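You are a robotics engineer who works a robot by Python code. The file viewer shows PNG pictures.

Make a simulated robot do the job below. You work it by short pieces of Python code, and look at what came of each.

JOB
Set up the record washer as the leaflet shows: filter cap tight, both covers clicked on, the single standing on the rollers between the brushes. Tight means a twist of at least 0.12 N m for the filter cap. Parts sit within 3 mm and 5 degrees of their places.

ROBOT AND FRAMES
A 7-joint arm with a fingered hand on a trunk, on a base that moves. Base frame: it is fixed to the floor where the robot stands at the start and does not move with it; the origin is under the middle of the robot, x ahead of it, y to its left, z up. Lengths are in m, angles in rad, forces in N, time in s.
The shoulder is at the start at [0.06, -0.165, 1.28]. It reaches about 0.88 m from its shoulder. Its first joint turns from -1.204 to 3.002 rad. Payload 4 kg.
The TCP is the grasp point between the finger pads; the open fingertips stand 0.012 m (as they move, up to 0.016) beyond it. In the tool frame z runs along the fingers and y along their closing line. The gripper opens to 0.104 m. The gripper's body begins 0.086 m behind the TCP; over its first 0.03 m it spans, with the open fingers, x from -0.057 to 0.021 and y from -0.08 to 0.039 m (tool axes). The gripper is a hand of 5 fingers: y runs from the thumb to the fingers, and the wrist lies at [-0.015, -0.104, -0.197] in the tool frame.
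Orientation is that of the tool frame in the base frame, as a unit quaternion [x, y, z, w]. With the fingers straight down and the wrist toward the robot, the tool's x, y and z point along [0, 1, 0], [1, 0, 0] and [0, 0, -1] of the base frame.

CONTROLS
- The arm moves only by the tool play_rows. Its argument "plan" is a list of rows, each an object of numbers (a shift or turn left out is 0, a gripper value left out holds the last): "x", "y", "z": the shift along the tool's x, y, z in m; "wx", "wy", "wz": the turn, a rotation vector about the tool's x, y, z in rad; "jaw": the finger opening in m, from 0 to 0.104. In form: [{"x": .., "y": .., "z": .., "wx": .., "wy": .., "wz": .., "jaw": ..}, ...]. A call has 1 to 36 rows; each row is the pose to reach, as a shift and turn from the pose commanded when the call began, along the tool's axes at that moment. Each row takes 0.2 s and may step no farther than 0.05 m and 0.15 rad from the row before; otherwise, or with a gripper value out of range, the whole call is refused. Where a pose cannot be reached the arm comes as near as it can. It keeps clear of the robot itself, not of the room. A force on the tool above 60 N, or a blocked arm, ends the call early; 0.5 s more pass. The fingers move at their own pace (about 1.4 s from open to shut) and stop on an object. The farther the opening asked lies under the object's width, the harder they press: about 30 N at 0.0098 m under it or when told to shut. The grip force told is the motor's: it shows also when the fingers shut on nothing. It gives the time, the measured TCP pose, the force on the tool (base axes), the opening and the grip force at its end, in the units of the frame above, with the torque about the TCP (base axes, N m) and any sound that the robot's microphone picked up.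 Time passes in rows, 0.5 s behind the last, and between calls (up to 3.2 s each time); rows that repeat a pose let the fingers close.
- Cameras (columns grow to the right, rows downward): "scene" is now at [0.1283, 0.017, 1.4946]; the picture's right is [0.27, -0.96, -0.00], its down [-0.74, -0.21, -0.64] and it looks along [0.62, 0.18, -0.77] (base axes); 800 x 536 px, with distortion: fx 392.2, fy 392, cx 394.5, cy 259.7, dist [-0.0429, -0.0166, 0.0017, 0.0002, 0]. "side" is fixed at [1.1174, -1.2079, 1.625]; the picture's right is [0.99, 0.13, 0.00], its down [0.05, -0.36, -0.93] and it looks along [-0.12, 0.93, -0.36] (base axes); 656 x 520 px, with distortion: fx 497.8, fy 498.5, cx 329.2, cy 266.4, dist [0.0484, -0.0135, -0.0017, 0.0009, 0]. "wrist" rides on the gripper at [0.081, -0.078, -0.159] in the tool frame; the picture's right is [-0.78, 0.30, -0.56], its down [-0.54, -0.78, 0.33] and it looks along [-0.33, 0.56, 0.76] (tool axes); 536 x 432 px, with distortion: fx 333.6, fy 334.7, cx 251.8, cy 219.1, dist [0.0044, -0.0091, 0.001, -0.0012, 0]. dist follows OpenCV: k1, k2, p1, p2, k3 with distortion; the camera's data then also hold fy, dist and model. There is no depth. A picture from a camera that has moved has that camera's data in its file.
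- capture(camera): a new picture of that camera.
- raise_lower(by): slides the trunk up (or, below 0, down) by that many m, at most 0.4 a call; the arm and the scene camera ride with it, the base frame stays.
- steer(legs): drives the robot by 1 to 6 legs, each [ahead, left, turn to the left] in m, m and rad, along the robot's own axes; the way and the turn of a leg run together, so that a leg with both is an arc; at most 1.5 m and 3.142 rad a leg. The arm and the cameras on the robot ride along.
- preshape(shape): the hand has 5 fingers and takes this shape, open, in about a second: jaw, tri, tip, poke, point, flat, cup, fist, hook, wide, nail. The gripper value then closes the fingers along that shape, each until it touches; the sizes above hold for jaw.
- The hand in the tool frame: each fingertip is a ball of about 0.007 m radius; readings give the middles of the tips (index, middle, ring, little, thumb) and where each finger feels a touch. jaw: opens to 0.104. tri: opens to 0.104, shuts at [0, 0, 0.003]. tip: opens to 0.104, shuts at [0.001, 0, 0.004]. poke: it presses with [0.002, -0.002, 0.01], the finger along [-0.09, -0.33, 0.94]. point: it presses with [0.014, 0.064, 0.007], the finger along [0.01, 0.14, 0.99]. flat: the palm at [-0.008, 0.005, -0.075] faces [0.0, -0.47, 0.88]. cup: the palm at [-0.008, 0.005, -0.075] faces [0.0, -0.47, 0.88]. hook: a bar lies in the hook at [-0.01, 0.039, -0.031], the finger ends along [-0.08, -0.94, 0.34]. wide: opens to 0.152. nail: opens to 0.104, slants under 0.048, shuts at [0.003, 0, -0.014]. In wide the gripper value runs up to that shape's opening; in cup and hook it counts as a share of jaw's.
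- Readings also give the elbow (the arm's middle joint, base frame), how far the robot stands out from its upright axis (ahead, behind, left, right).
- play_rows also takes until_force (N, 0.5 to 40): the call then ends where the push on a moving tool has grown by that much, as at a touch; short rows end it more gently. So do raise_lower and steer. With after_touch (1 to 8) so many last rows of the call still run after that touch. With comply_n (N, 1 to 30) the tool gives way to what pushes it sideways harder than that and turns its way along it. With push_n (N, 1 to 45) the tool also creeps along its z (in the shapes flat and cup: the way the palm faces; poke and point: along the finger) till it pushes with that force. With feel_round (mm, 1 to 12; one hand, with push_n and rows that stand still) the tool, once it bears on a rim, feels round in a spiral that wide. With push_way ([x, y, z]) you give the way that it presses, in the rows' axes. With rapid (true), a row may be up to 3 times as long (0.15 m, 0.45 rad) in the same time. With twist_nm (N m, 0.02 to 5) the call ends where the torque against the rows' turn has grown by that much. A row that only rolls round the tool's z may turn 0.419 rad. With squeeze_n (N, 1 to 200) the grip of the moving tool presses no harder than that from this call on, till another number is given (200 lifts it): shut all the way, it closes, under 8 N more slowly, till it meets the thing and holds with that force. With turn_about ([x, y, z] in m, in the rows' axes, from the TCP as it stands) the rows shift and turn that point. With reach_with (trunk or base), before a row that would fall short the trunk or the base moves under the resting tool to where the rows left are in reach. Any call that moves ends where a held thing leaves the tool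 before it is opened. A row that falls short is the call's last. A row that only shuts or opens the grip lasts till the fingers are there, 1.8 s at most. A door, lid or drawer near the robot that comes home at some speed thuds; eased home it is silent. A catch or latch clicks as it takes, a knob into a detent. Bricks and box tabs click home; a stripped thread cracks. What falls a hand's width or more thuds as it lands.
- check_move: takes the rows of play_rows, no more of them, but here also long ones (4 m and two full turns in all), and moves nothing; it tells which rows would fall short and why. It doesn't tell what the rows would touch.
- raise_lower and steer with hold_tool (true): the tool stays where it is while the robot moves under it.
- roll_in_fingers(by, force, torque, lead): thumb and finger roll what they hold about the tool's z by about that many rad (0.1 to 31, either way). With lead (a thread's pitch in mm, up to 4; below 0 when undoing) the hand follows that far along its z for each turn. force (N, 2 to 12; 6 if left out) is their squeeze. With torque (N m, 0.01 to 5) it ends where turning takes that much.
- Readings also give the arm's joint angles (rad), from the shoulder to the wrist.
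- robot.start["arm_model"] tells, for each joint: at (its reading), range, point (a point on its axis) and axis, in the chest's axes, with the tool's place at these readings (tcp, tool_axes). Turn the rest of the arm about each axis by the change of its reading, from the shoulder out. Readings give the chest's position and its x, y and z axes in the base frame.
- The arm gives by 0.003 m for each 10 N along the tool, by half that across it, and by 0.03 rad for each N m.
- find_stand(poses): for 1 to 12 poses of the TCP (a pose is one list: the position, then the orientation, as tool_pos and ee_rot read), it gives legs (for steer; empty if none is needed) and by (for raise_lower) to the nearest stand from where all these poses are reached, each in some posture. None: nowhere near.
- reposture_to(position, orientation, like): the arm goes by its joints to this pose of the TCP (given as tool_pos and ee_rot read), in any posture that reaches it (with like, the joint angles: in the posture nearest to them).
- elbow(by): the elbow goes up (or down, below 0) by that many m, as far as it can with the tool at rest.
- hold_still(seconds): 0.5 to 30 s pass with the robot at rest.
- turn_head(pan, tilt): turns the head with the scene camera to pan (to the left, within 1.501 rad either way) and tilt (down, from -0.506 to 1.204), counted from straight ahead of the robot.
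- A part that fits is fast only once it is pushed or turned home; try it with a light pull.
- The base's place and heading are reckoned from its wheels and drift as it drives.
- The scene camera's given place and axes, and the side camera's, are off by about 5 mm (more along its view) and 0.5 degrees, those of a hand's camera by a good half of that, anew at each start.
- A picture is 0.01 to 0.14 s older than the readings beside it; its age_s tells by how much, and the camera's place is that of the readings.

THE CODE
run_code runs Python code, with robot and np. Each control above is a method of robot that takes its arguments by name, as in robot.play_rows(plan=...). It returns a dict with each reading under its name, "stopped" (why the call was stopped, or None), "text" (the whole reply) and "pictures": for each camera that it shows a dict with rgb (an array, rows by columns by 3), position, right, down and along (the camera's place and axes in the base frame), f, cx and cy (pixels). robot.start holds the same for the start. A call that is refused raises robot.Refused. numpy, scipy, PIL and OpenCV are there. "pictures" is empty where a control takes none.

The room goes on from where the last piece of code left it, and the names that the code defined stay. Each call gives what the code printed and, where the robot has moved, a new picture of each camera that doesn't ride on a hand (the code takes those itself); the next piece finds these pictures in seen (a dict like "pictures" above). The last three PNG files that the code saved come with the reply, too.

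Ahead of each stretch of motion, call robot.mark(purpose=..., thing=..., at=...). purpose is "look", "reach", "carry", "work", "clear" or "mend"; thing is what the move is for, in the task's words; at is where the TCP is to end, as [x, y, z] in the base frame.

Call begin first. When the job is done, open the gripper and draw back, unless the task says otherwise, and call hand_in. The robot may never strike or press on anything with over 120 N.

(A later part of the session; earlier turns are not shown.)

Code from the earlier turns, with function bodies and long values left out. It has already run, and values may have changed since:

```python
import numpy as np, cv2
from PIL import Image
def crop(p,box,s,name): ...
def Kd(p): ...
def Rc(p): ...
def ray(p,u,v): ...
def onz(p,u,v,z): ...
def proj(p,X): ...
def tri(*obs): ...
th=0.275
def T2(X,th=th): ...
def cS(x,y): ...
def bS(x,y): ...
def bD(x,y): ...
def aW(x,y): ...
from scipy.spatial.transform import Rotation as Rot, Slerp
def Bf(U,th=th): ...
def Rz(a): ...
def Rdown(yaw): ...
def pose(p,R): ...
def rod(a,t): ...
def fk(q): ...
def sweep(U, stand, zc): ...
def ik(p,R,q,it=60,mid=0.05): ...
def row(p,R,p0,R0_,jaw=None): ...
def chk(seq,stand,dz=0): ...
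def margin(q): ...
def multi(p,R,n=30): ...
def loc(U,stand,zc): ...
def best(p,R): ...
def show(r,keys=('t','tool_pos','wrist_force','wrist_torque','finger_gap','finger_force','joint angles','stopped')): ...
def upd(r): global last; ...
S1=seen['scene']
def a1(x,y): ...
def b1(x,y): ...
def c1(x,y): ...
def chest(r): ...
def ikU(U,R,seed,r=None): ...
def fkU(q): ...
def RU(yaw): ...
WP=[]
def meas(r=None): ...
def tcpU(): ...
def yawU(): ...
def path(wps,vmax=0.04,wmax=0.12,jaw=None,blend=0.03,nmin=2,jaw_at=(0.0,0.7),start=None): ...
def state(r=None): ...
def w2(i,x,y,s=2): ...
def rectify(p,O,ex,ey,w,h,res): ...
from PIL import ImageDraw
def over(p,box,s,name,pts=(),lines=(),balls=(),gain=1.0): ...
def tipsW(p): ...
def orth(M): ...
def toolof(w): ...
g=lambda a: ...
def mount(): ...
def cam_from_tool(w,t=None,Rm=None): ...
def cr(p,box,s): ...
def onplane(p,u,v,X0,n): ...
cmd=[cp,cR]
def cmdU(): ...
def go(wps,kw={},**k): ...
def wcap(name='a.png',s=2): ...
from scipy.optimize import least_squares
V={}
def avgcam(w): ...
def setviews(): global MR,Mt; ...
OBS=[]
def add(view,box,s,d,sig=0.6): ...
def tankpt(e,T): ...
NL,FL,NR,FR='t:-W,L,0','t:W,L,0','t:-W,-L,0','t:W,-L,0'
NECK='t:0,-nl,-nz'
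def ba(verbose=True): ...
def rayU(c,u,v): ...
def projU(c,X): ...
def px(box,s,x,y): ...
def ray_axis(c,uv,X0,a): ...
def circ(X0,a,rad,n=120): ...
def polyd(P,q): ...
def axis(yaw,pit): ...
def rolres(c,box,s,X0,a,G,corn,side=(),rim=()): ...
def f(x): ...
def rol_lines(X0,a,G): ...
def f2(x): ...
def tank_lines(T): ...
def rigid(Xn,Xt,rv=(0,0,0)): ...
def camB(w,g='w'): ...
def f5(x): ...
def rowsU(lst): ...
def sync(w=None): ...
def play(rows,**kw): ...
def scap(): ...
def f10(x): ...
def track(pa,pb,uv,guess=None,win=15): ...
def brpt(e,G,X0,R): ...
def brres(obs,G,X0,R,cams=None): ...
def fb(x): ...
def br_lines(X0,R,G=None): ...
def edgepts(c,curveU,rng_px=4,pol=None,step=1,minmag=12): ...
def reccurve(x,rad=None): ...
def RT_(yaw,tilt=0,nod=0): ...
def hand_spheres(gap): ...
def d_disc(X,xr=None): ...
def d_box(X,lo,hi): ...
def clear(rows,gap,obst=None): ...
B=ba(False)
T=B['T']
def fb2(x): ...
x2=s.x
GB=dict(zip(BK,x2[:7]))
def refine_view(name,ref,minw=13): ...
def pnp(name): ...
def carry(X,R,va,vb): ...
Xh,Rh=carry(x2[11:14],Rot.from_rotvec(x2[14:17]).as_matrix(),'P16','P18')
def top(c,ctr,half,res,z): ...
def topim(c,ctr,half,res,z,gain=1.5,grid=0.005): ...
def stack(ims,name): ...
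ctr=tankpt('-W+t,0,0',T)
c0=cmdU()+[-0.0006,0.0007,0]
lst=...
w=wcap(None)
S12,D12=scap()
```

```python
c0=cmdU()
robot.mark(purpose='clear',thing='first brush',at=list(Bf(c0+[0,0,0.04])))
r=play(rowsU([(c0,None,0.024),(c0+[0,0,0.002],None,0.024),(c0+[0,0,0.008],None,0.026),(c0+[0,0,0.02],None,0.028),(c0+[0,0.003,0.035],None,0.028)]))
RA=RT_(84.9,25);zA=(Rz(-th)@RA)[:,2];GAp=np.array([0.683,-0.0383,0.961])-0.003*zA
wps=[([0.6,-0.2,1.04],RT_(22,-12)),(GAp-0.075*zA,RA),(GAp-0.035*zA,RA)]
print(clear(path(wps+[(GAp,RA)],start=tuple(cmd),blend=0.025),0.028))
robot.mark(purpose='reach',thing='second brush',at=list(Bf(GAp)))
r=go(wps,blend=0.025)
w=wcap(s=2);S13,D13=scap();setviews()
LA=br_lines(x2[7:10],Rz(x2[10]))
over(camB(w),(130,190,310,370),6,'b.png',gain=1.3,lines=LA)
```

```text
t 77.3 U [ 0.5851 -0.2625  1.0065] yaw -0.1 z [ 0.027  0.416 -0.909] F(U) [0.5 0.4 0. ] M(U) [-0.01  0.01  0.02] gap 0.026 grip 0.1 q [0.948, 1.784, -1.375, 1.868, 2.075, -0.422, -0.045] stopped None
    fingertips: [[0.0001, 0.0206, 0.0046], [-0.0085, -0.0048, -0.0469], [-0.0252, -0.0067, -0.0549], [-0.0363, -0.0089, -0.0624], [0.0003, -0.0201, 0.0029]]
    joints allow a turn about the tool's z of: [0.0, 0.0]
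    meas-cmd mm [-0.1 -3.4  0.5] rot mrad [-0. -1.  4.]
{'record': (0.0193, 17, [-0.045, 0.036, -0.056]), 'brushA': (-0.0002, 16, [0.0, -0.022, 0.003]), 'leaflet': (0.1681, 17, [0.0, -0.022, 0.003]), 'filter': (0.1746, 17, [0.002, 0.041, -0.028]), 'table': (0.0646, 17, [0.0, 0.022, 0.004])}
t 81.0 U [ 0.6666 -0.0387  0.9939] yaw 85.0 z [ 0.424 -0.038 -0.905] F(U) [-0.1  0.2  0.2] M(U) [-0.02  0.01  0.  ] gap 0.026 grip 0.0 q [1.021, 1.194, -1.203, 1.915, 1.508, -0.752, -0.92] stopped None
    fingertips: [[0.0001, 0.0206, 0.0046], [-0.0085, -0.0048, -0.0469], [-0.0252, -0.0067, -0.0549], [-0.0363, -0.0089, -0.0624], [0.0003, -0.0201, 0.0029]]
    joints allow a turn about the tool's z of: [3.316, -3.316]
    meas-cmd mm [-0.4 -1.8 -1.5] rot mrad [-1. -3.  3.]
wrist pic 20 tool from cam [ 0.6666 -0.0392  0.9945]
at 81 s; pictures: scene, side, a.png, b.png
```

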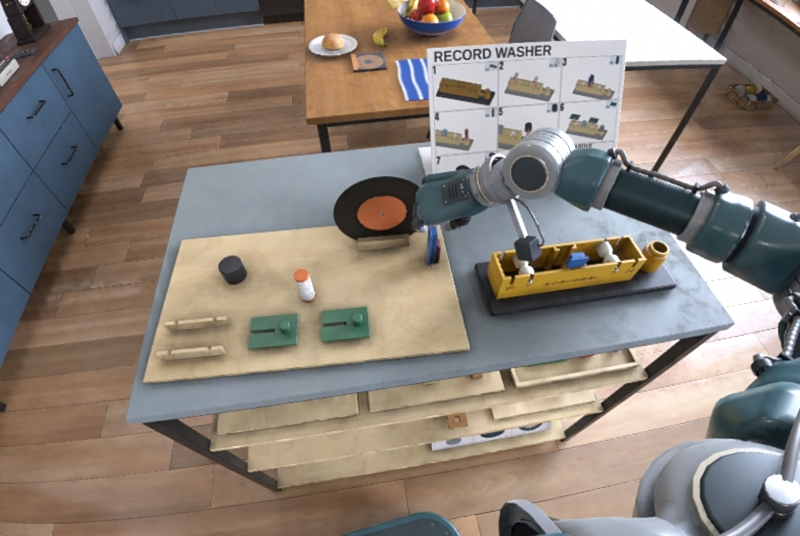

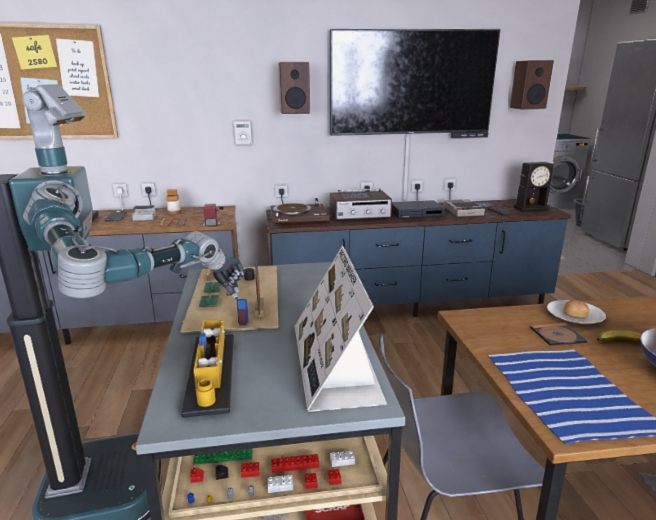

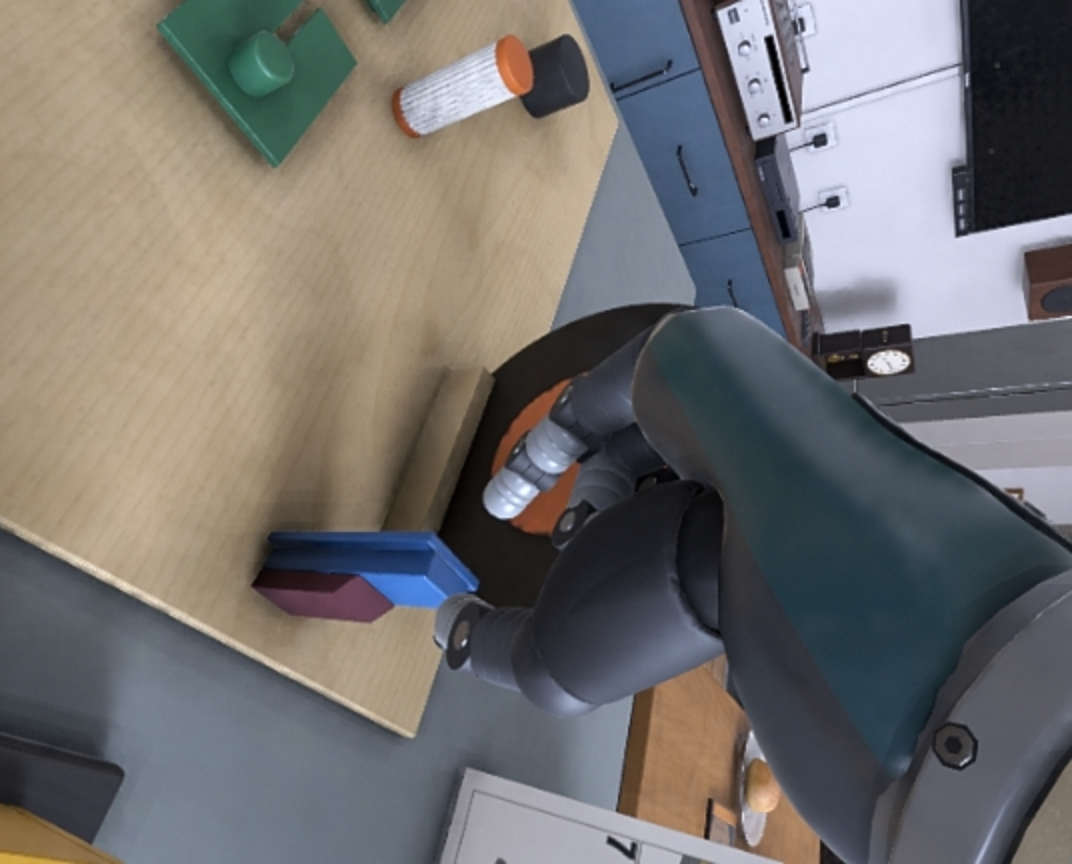

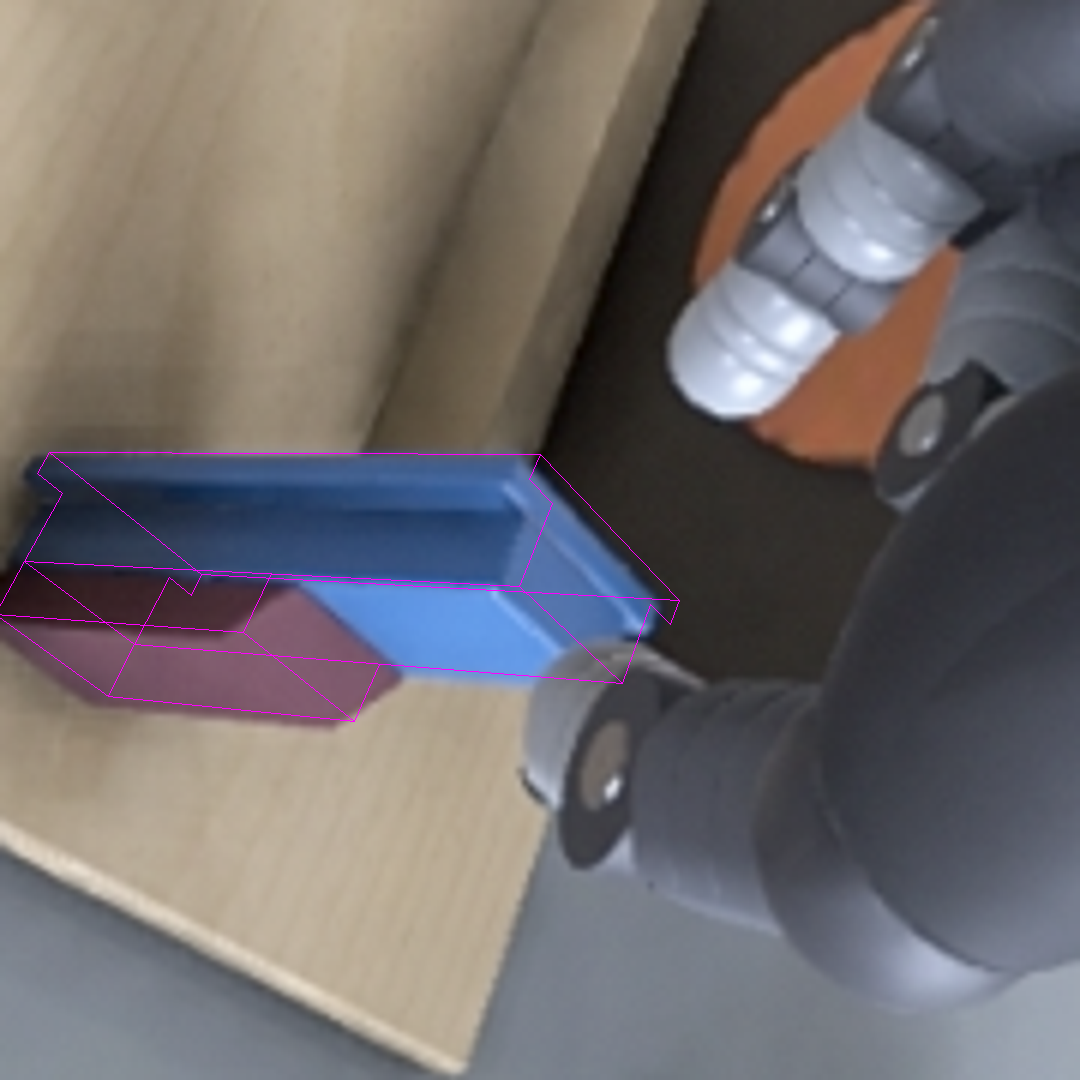

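```python
r=go([(GAp+[0.0002,0.0015,-0.0003],RA)],vmax=0.01,kw=dict(until_force=2.5))
if not r['stopped']:
    r=play([{'jaw':0.0}],squeeze_n=14)
w=wcap(None);setviews()
over(camB(w),(100,190,310,370),5,'a.png',gain=1.3,lines=LA)
```

```text
t 83.0 U [ 0.6819 -0.0389  0.9648] yaw 84.9 z [ 0.426 -0.038 -0.904] F(U) [ 0.8  0.8 -0.4] M(U) [ 0.    0.   -0.02] gap 0.026 grip 0.1 q [0.981, 1.141, -1.215, 1.826, 1.508, -0.71, -0.983] stopped None
    fingertips: [[0.0001, 0.0206, 0.0046], [-0.0085, -0.0048, -0.0469], [-0.0252, -0.0067, -0.0549], [-0.0363, -0.0089, -0.0624], [0.0003, -0.0201, 0.0029]]
    joints allow a turn about the tool's z of: [3.491, -3.316]
    meas-cmd mm [-0.1 -2.2  1.4] rot mrad [-1. -5.  1.]
t 84.5 U [ 0.6816 -0.0388  0.9648] yaw 84.9 z [ 0.426 -0.038 -0.904] F(U) [-0.7 -0.3  0.2] M(U) [ 0.    0.01 -0.01] gap 0.0085 grip 14.1 q [0.981, 1.141, -1.215, 1.826, 1.508, -0.71, -0.983] stopped None
    mean force: [-0.11, 0.14, 0.18]
    fingertips: [[0.0011, 0.0102, 0.0037], [-0.0092, -0.0035, -0.0516], [-0.0249, -0.0069, -0.0603], [-0.0365, -0.0075, -0.066], [-0.0008, -0.0125, 0.0015]]
    touch: [[0.0009, 0.0064, 0.0041], -, -, -, [0.0007, -0.0078, 0.0028]]
    joints allow a turn about the tool's z of: [3.491, -3.316]
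    meas-cmd mm [-0.4 -2.1  1.4] rot mrad [-1. -5.  1.]
wrist pic 21 tool from cam [ 0.6815 -0.0386  0.9649]
at 84 s; pictures: scene, side, a.png
```

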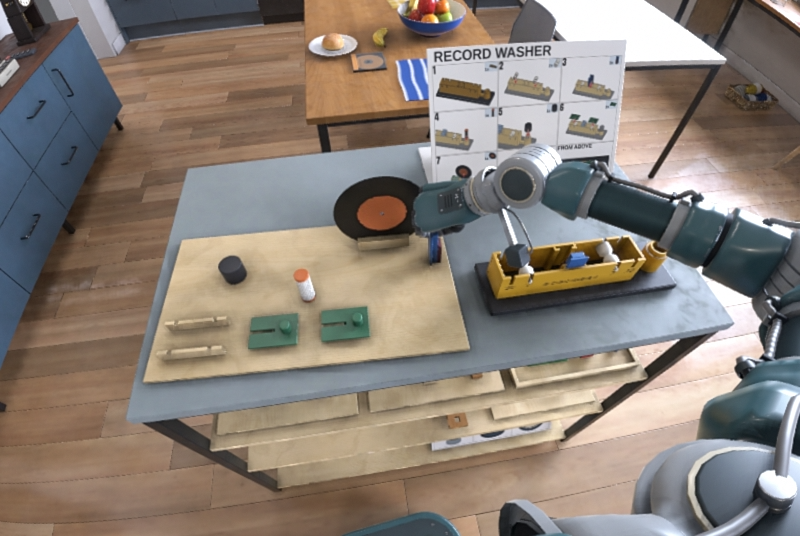

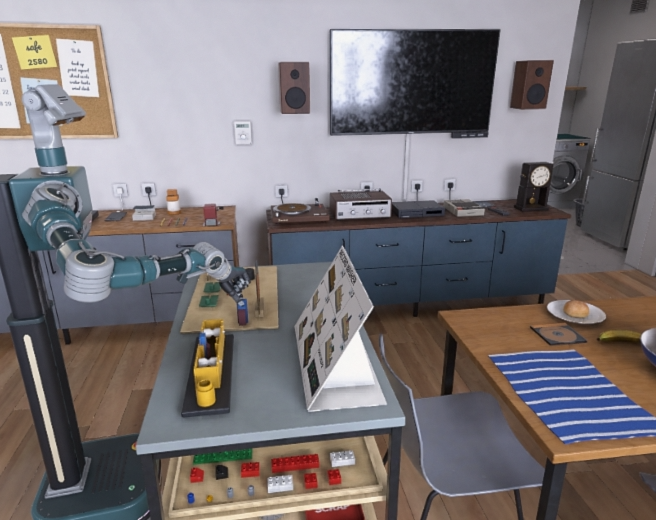

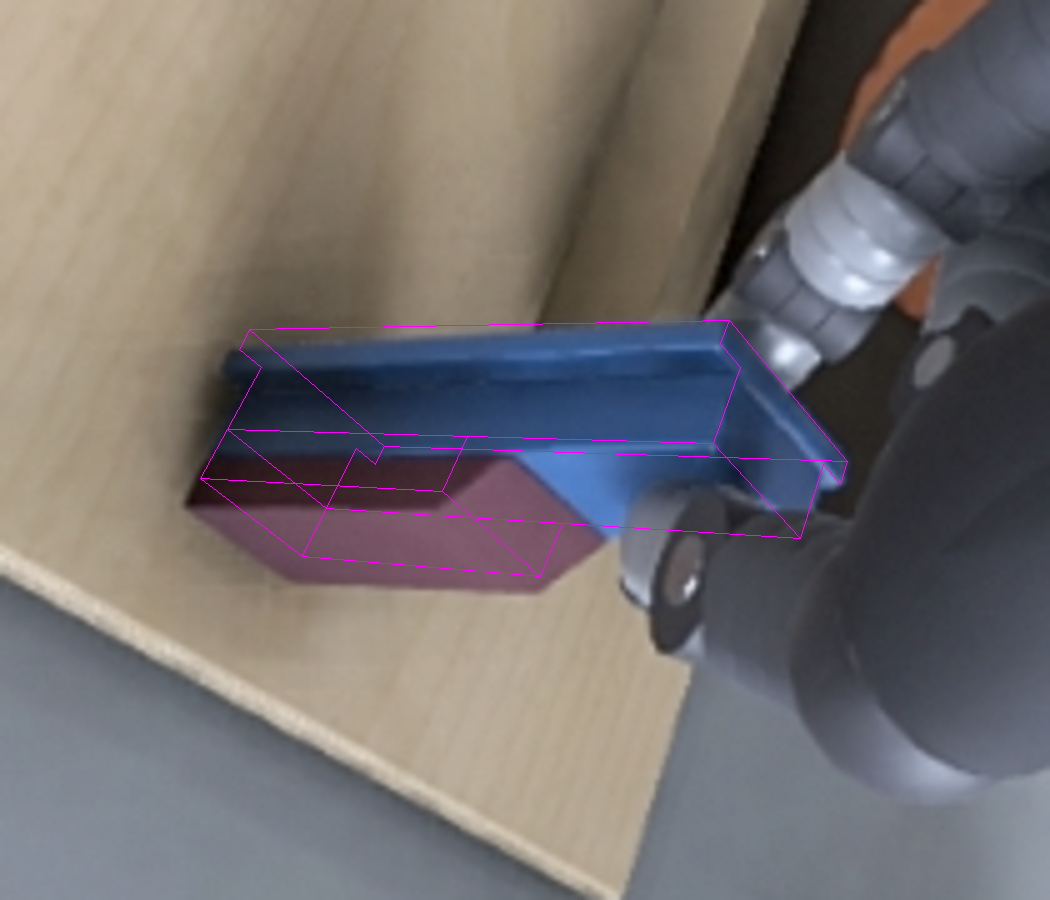

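```python
c0=cmdU()
robot.mark(purpose='carry',thing='second brush',at=list(Bf([0.6175,-0.262,0.973])))
Rf=Rz(th)@Rot.from_rotvec([0,np.radians(-2.5),0]).as_matrix()@Rz(-th)@RT_(0.2,25)
wps=[(c0+[-0.004,-0.003,0.035],None),([0.665,-0.09,1.065],RT_(68,25)),([0.622,-0.25,1.08],RT_(4,25)),([0.619,-0.261,1.07],Rf),([0.619,-0.261,1.044],Rf)]
print(clear(path(wps,start=tuple(cmd),blend=0.02),0.01,{'record':d_disc}))
r=go(wps,vmax=0.035,blend=0.02)
w=wcap(s=2);S14,D14=scap();setviews()
over(S14,(520,190,620,290),10,'b.png',gain=1.3)
over(D14,(185,290,245,375),12,'c.png')
```

```text
{'record': (0.0201, 0, [-0.045, 0.036, -0.056])}
t 88.2 U [ 0.6184 -0.2635  1.0452] yaw 0.1 z [ 0.038 -0.421 -0.906] F(U) [-0.2  0.1 -0.5] M(U) [0.02 0.02 0.01] gap 0.0016 grip 13.9 q [0.956, 1.541, -1.117, 2.166, 0.668, -1.234, 0.78] stopped None
    fingertips: [[0.0065, 0.0053, 0.0044], [-0.0093, -0.0032, -0.0578], [-0.0251, -0.0049, -0.0648], [-0.037, -0.0065, -0.071], [-0.0122, -0.0094, 0.0005]]
    touch: [[0.003, 0.003, 0.0035], -, -, -, [-0.0085, -0.0058, 0.0003]]
    joints allow a turn about the tool's z of: [1.047, -3.665]
    meas-cmd mm [-0.6 -2.5  1.2] rot mrad [ 2.  3. -1.]
wrist pic 22 tool from cam [ 0.618  -0.2626  1.044 ]
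at 88 s; pictures: scene, side, a.png, b.png, c.png
```

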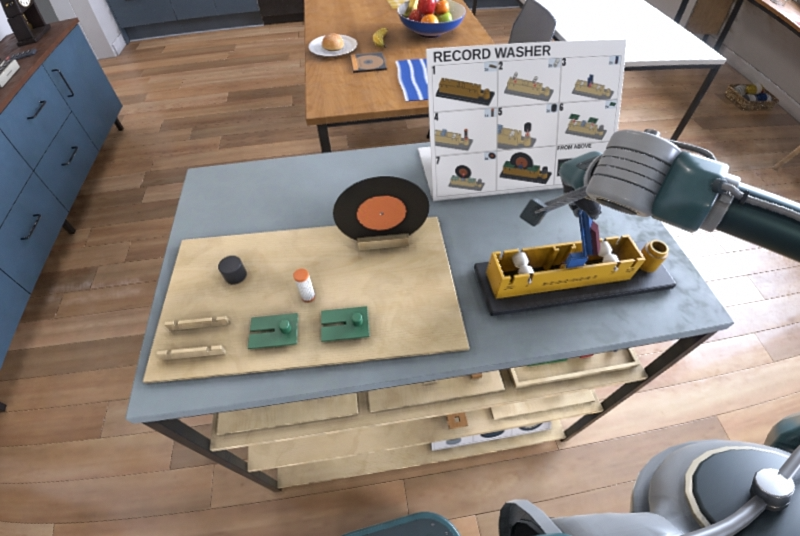

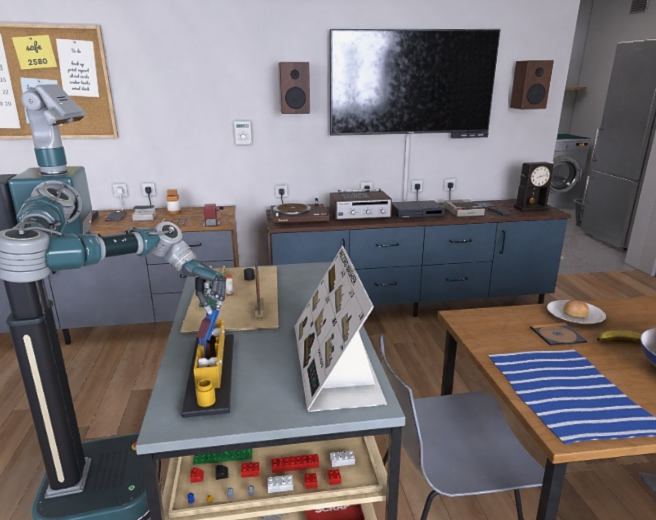

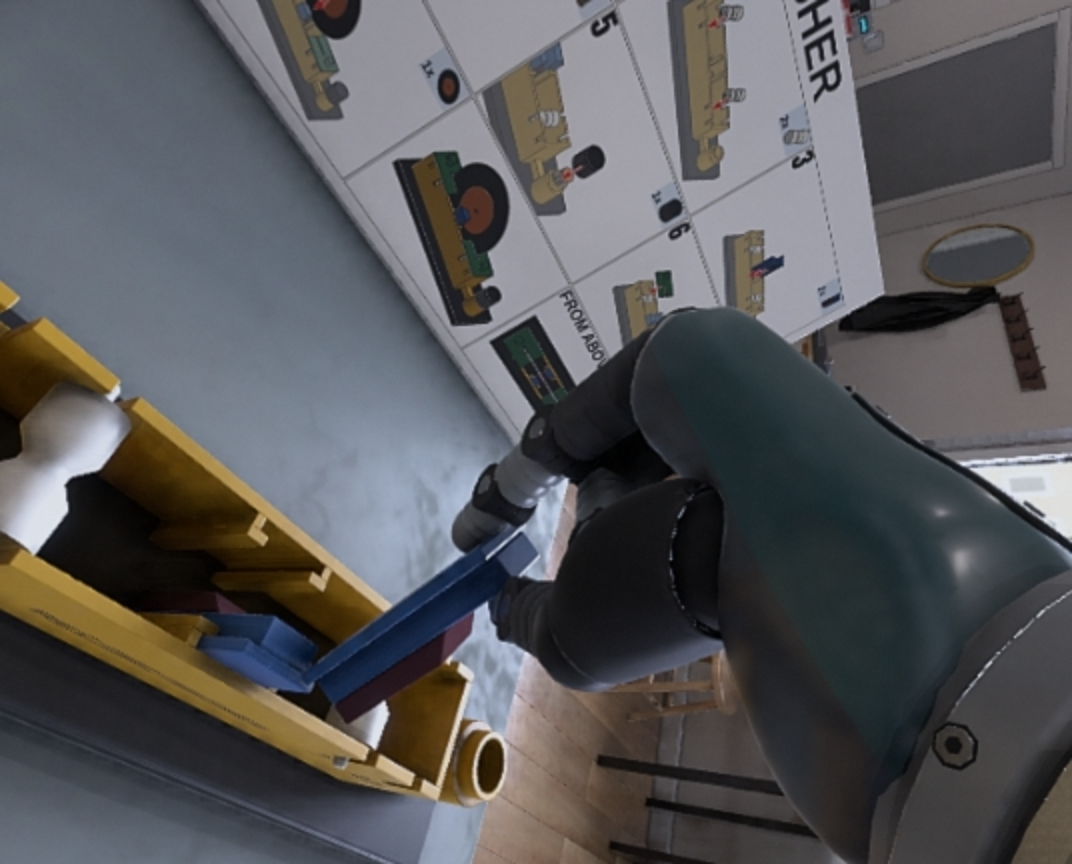

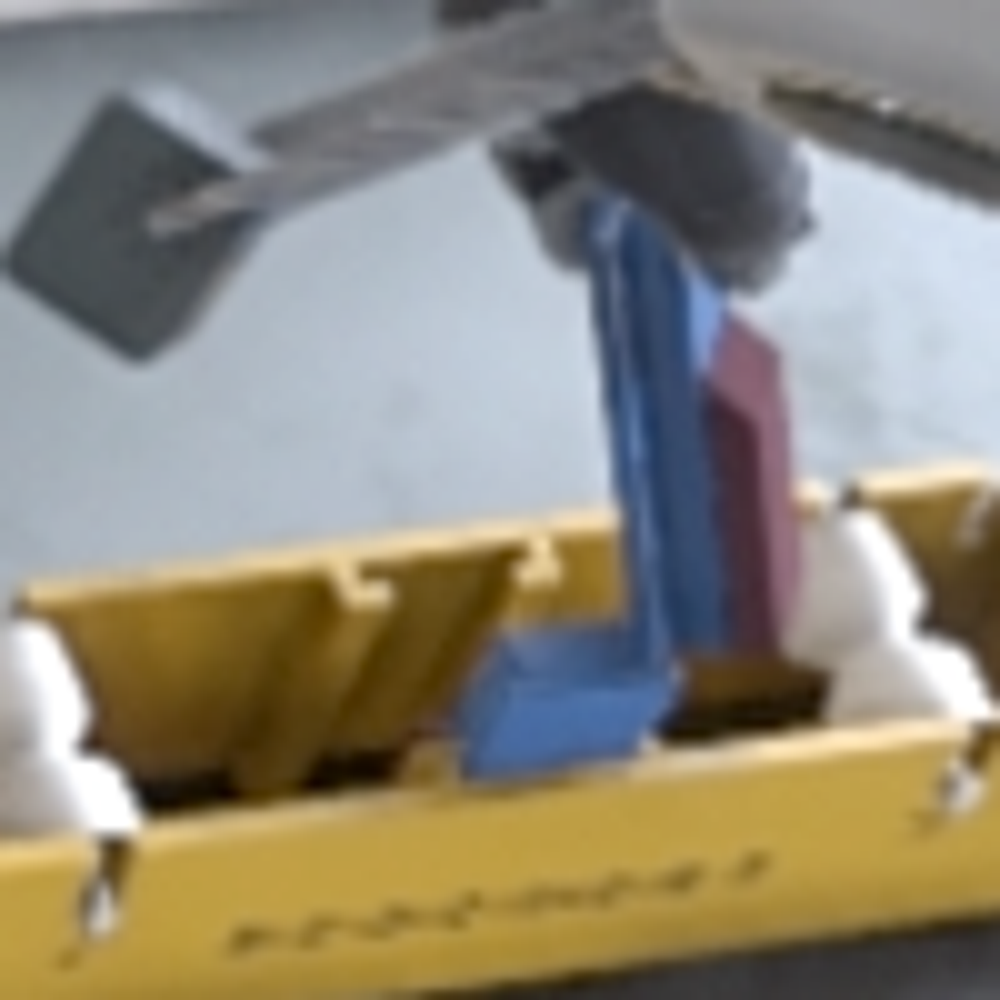

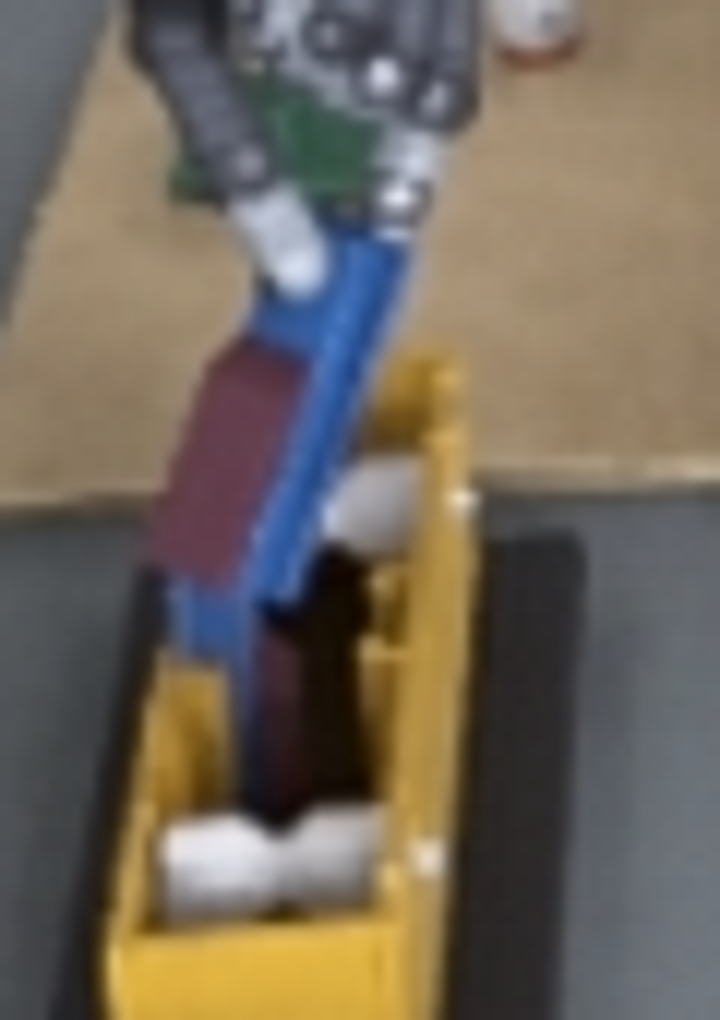

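```python
w2_=robot.capture(camera='wrist')['pictures']['wrist']
print(track(WP[22],w2_,[[155,337],[173,360],[236,307],[260,265]])[0])
over(WP[22],(135,245,290,375),7.5,'a.png',gain=1.7)
over(w2_,(135,245,290,375),7.5,'b.png',gain=1.7)
over(WP[22],(0,130,170,340),5.5,'c.png',gain=1.5)
```

```text
[[155.1216 336.8477]
 [172.9578 359.8302]
 [235.9016 306.9308]
 [259.8256 265.0871]]
at 88 s; pictures: a.png, b.png, c.png
```

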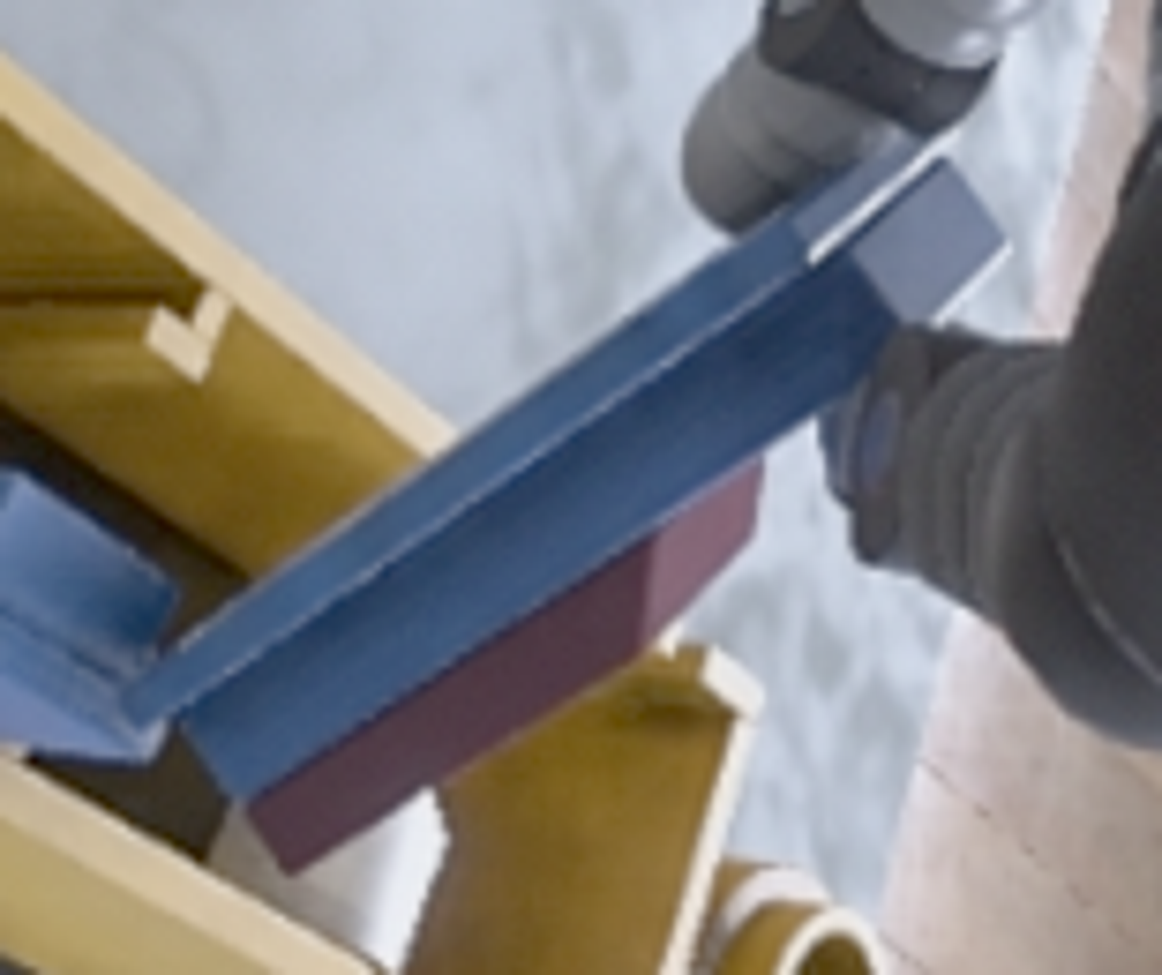

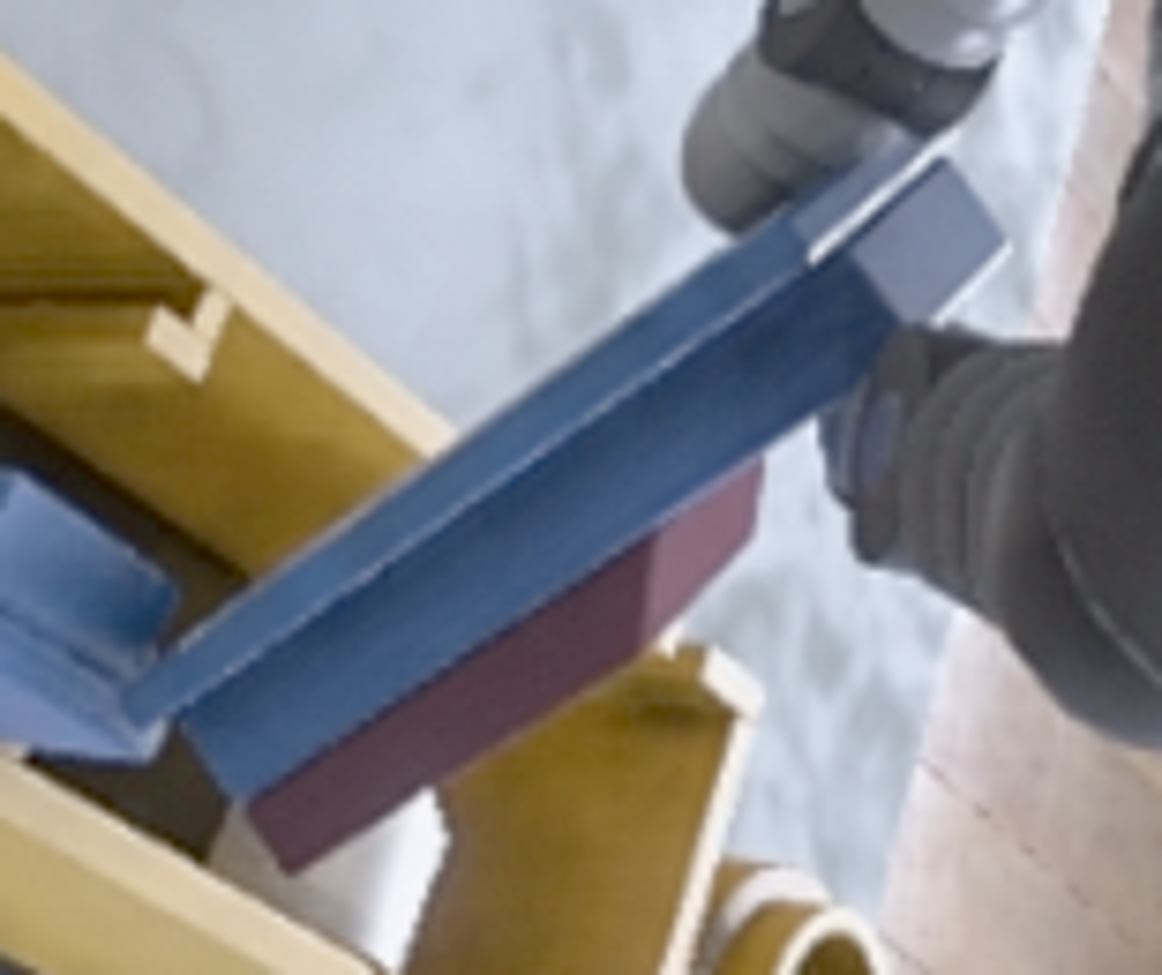

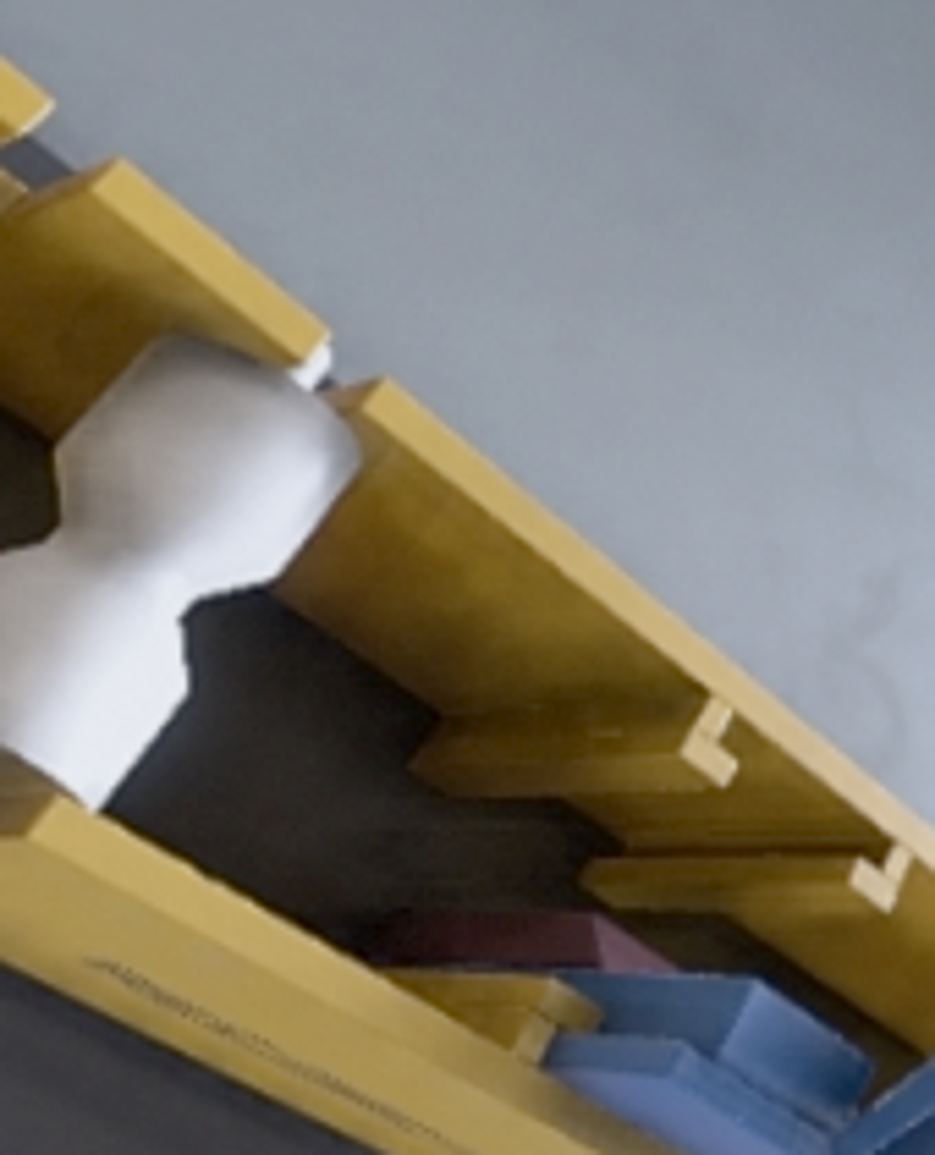

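```python
V['S14']=(S14,'s',0)
add('P22',(0,130),5.5,{'t:W,s2+sw,0':(55,103),'t:W,s2-sw,0':(122,157),'t:W,s1+sw,0':(331,334),'t:W,s1-sw,0':(388,376),'t:W-t,s1-sw,0':(354,410),'t:W-t,s2-sw,0':(82,188),'t:-W+t,s1-sw,0':(62,788),'t:W-t-cd,c1,0':(680,750),'t:W-t-cd,c2,0':(725,788),'t:W-t-cd,-c2,0':(851,878),'t:W-t-cd,-c1,0':(891,912)},0.5)
add('P22',(135,245),7.5,{FR:(765,690)},0.5)
add('P22',(0,0),2,{NR:(437,799),NECK:(490,765)},0.7)
for o in list(OBS):
    if o[0]=='S1' and (o[1].startswith('t:') or o[1][:2] in('c1','c2','b:')):
        p1,er=track(S1,S14,[o[2:4]],win=11)
        if er[0]<12: OBS.append(('S14',o[1],float(p1[0,0]),float(p1[0,1]),0.6))
pnp('P22');pnp('S14')
oH=[('P22',(135,245),7.5,{'0,-fw,H':(785,208),'ft,-fw,H':(808,262),'ft,-bw,H':(850,247),'bt,-bw,H':(905,322),'bt,bw,H':(1010,245),'ft,bw,H':(945,157),'ft,fw,H':(962,130),'0,-fw,0':(118,695),'ft,-fw,0':(143,730),'bt,-bw,0':(232,797),'pt,-bw,0':(290,878),'pt,-bw,ph':(643,652),'pt,bw,ph':(755,537)}),
('S14',(520,190),10,{'pt,-bw,0':(778,657),'bt,-bw,0':(728,657),'0,-fw,0':(640,665),'pt,-bw,ph':(757,425),'pt,bw,ph':(782,355)}),
('D',(185,290),12,{'pt,-bw,0':(148,552),'pt,bw,0':(213,592),'0,fw,0':(295,605),'0,fw,H':(415,245)})]
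def fitbrush(oH,X0,R0_):
    s=least_squares(lambda x:np.array(brres(oH,GB,x[:3],Rot.from_rotvec(x[3:]).as_matrix()@R0_)),np.r_[X0,0,0,0],x_scale=0.001,loss='soft_l1')
    R=Rot.from_rotvec(s.x[3:]).as_matrix()@R0_;print('foot',s.x[:3],'rot from target',np.degrees(Rot.from_matrix(R@Rz(np.pi+T['yaw']).T).as_rotvec()),'rms',np.sqrt((s.fun**2).mean()),'sd',np.sqrt(np.diag(np.linalg.inv(s.jac.T@s.jac)))*700);return s.x[:3],R
Xh,Rh=fitbrush(oH,[0.6,-0.27,0.975],Rz(np.radians(230)))
L_=br_lines(Xh,Rh)
over(B['cams']['P22'],(135,245,290,375),7.5,'a.png',gain=1.7,lines=L_)
over(B['cams']['S14'],(520,190,620,290),10,'b.png',gain=1.3,lines=L_)
pT,RT=meas()
for t in np.array(last['fingertips'])[[0,4]]: print('tip in brush frame',Rh.T@(T2(pT+RT@t)-Xh))
print('corners',np.array([brpt(e,GB,Xh,Rh) for e in('0,-fw,0','0,fw,0','pt,-bw,0','pt,bw,0')]))
rv=np.degrees(Rot.from_matrix(Rz(np.pi+T['yaw'])@Rh.T).as_rotvec());tgt=tankpt('W-t-0.0007,0,0.03',T)
U,R=rigid(Xh,tgt,rv);Ru=Rz(-th)@R;print(U,'x',Ru[:,0],'y',Ru[:,1],'z',Ru[:,2],'cam',U+Ru@[0.081,-0.078,-0.159],'wrist',U+Ru@[-0.015,-0.104,-0.197])
print(robot.check_move(plan=[row(Bf(U),R,*cmd),row(Bf(U-[0,0,0.09]),R,*cmd)])['text'])
```

```text
P22 shift mm [-0.1545 -0.1271  0.725 ] rms 0.4738928253309369
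S14 shift mm [0.0269 0.2877 0.5791] rms 1.2884687244299207
foot [ 0.5915 -0.2807  0.9785] rot from target [-5.2502 28.9326 50.0859] rms 0.8458886166597546 sd [ 0.2903  0.5748  0.4967  6.6618  6.7733 13.3531]
tip in brush frame [-0.0047  0.0032  0.0714]
tip in brush frame [0.0192 0.0003 0.0707]
corners [[ 0.5797 -0.2706  0.9805]
 [ 0.6033 -0.2908  0.9765]
 [ 0.5723 -0.2885  0.9894]
 [ 0.5887 -0.3025  0.9866]]
[ 0.623  -0.2626  1.0605] x [ 0.8464  0.5206 -0.1124] y [ 0.5145 -0.7447  0.425 ] z [ 0.1375 -0.4176 -0.8982] cam [ 0.6296 -0.0959  1.1611] wrist [ 0.5297 -0.1107  1.195 ]
every row is in reach
fingertips at the last pose, as now bent (base frame): [[0.681, -0.084, 0.968], [0.65, -0.069, 1.023], [0.635, -0.077, 1.029], [0.625, -0.083, 1.036], [0.657, -0.089, 0.967]]
at 88 s; pictures: scene, side, a.png, b.png
```

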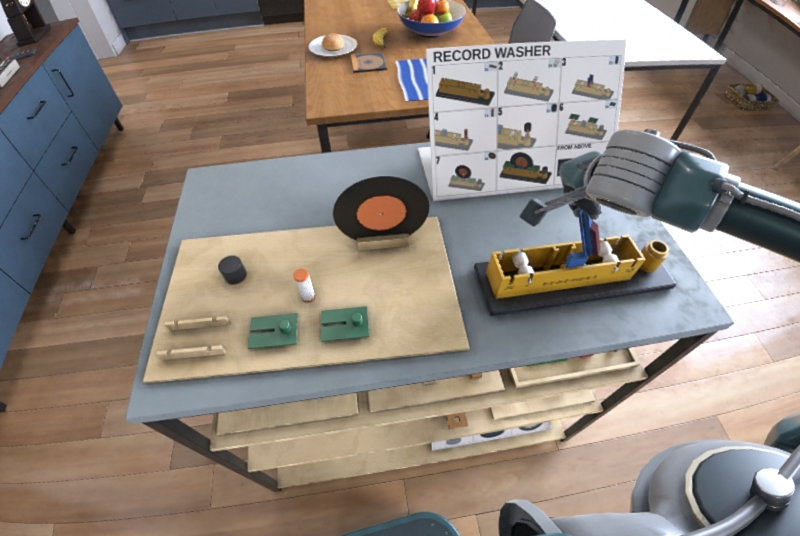

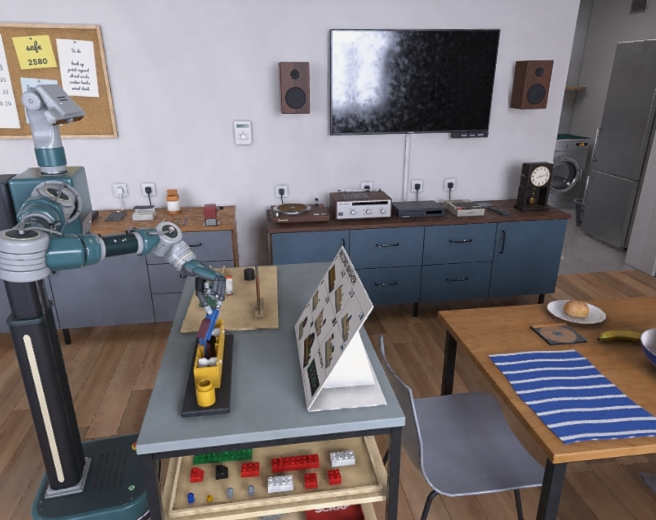

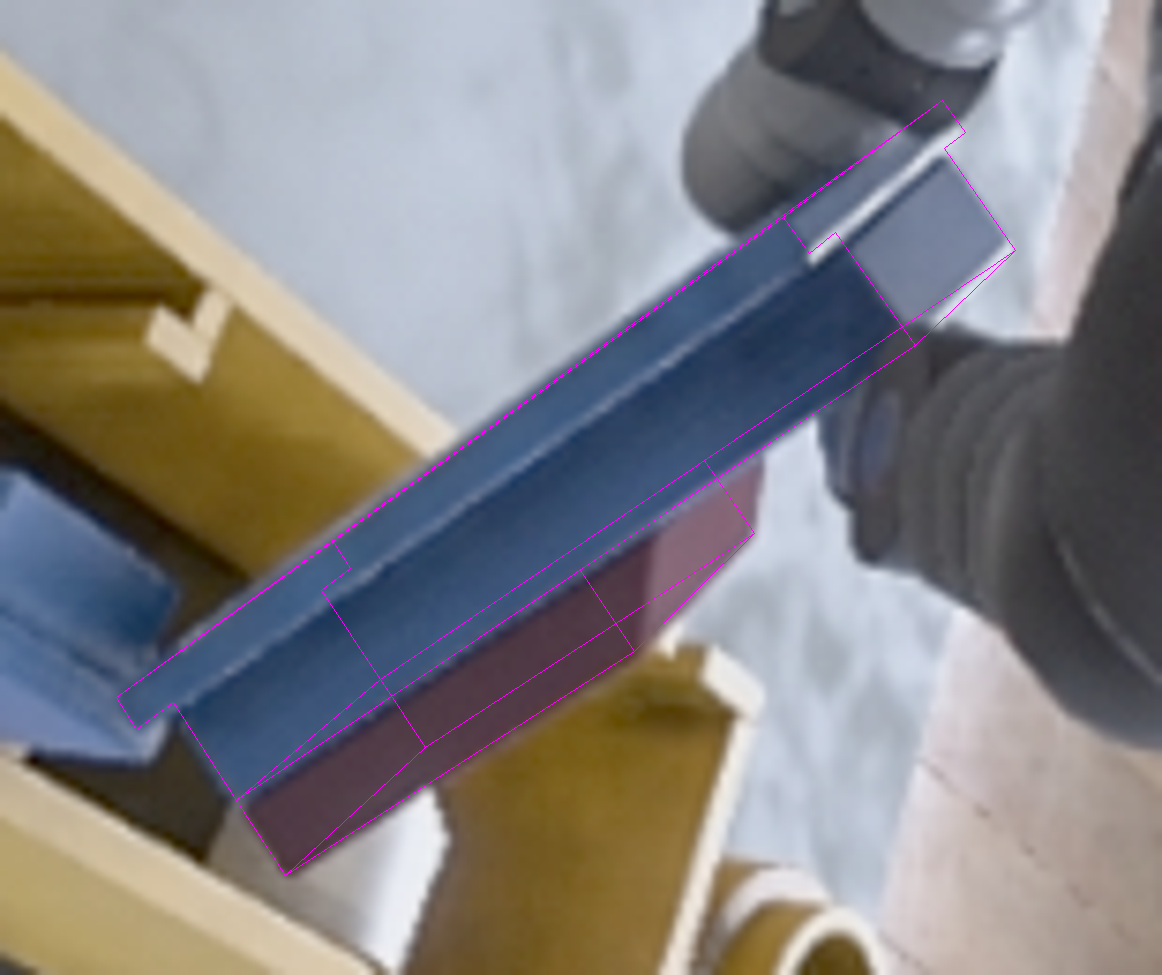

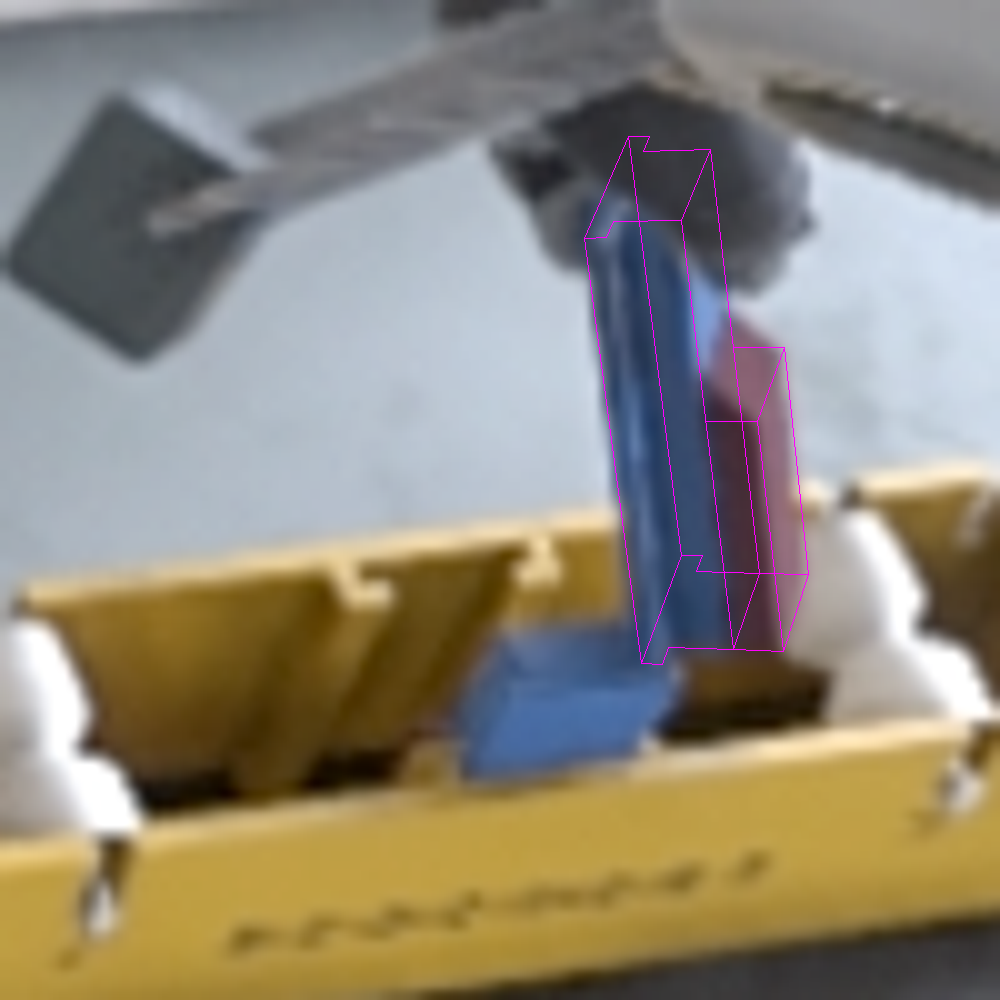

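```python
c0=cmdU()
robot.mark(purpose='mend',thing='second brush',at=list(Bf(c0+[0,0,0.016])))
r=play(rowsU([(c0+[0,0,z],None,0.0) for z in(0.002,0.006,0.011,0.015,0.016)]),squeeze_n=7)
w=wcap(None);S15,D15=scap();setviews()
over(w,(100,200,310,390),5.5,'a.png',gain=1.7)
over(S15,(520,190,620,290),10,'b.png',gain=1.3)
over(D15,(185,290,245,375),12,'c.png')
```

```text
t 89.7 U [ 0.6189 -0.2627  1.0592] yaw 0.2 z [ 0.038 -0.421 -0.906] F(U) [ 0.6  0.8 -0.4] M(U) [-0.01  0.01 -0.01] gap 0.0026 grip 6.8 q [0.977, 1.543, -1.091, 2.169, 0.707, -1.258, 0.747] stopped None
    fingertips: [[0.0022, 0.0069, 0.0043], [-0.0093, -0.0032, -0.0578], [-0.0251, -0.0049, -0.0648], [-0.037, -0.0065, -0.071], [-0.009, -0.0136, 0.0028]]
    touch: [[-0.0003, 0.004, 0.0051], -, -, -, [-0.0072, -0.0088, 0.0029]]
    joints allow a turn about the tool's z of: [1.047, -3.665]
    meas-cmd mm [-0.1 -1.7 -0.8] rot mrad [2. 3. 1.]
wrist pic 23 tool from cam [ 0.618  -0.2616  1.059 ]
at 90 s; pictures: scene, side, a.png, b.png, c.png
```

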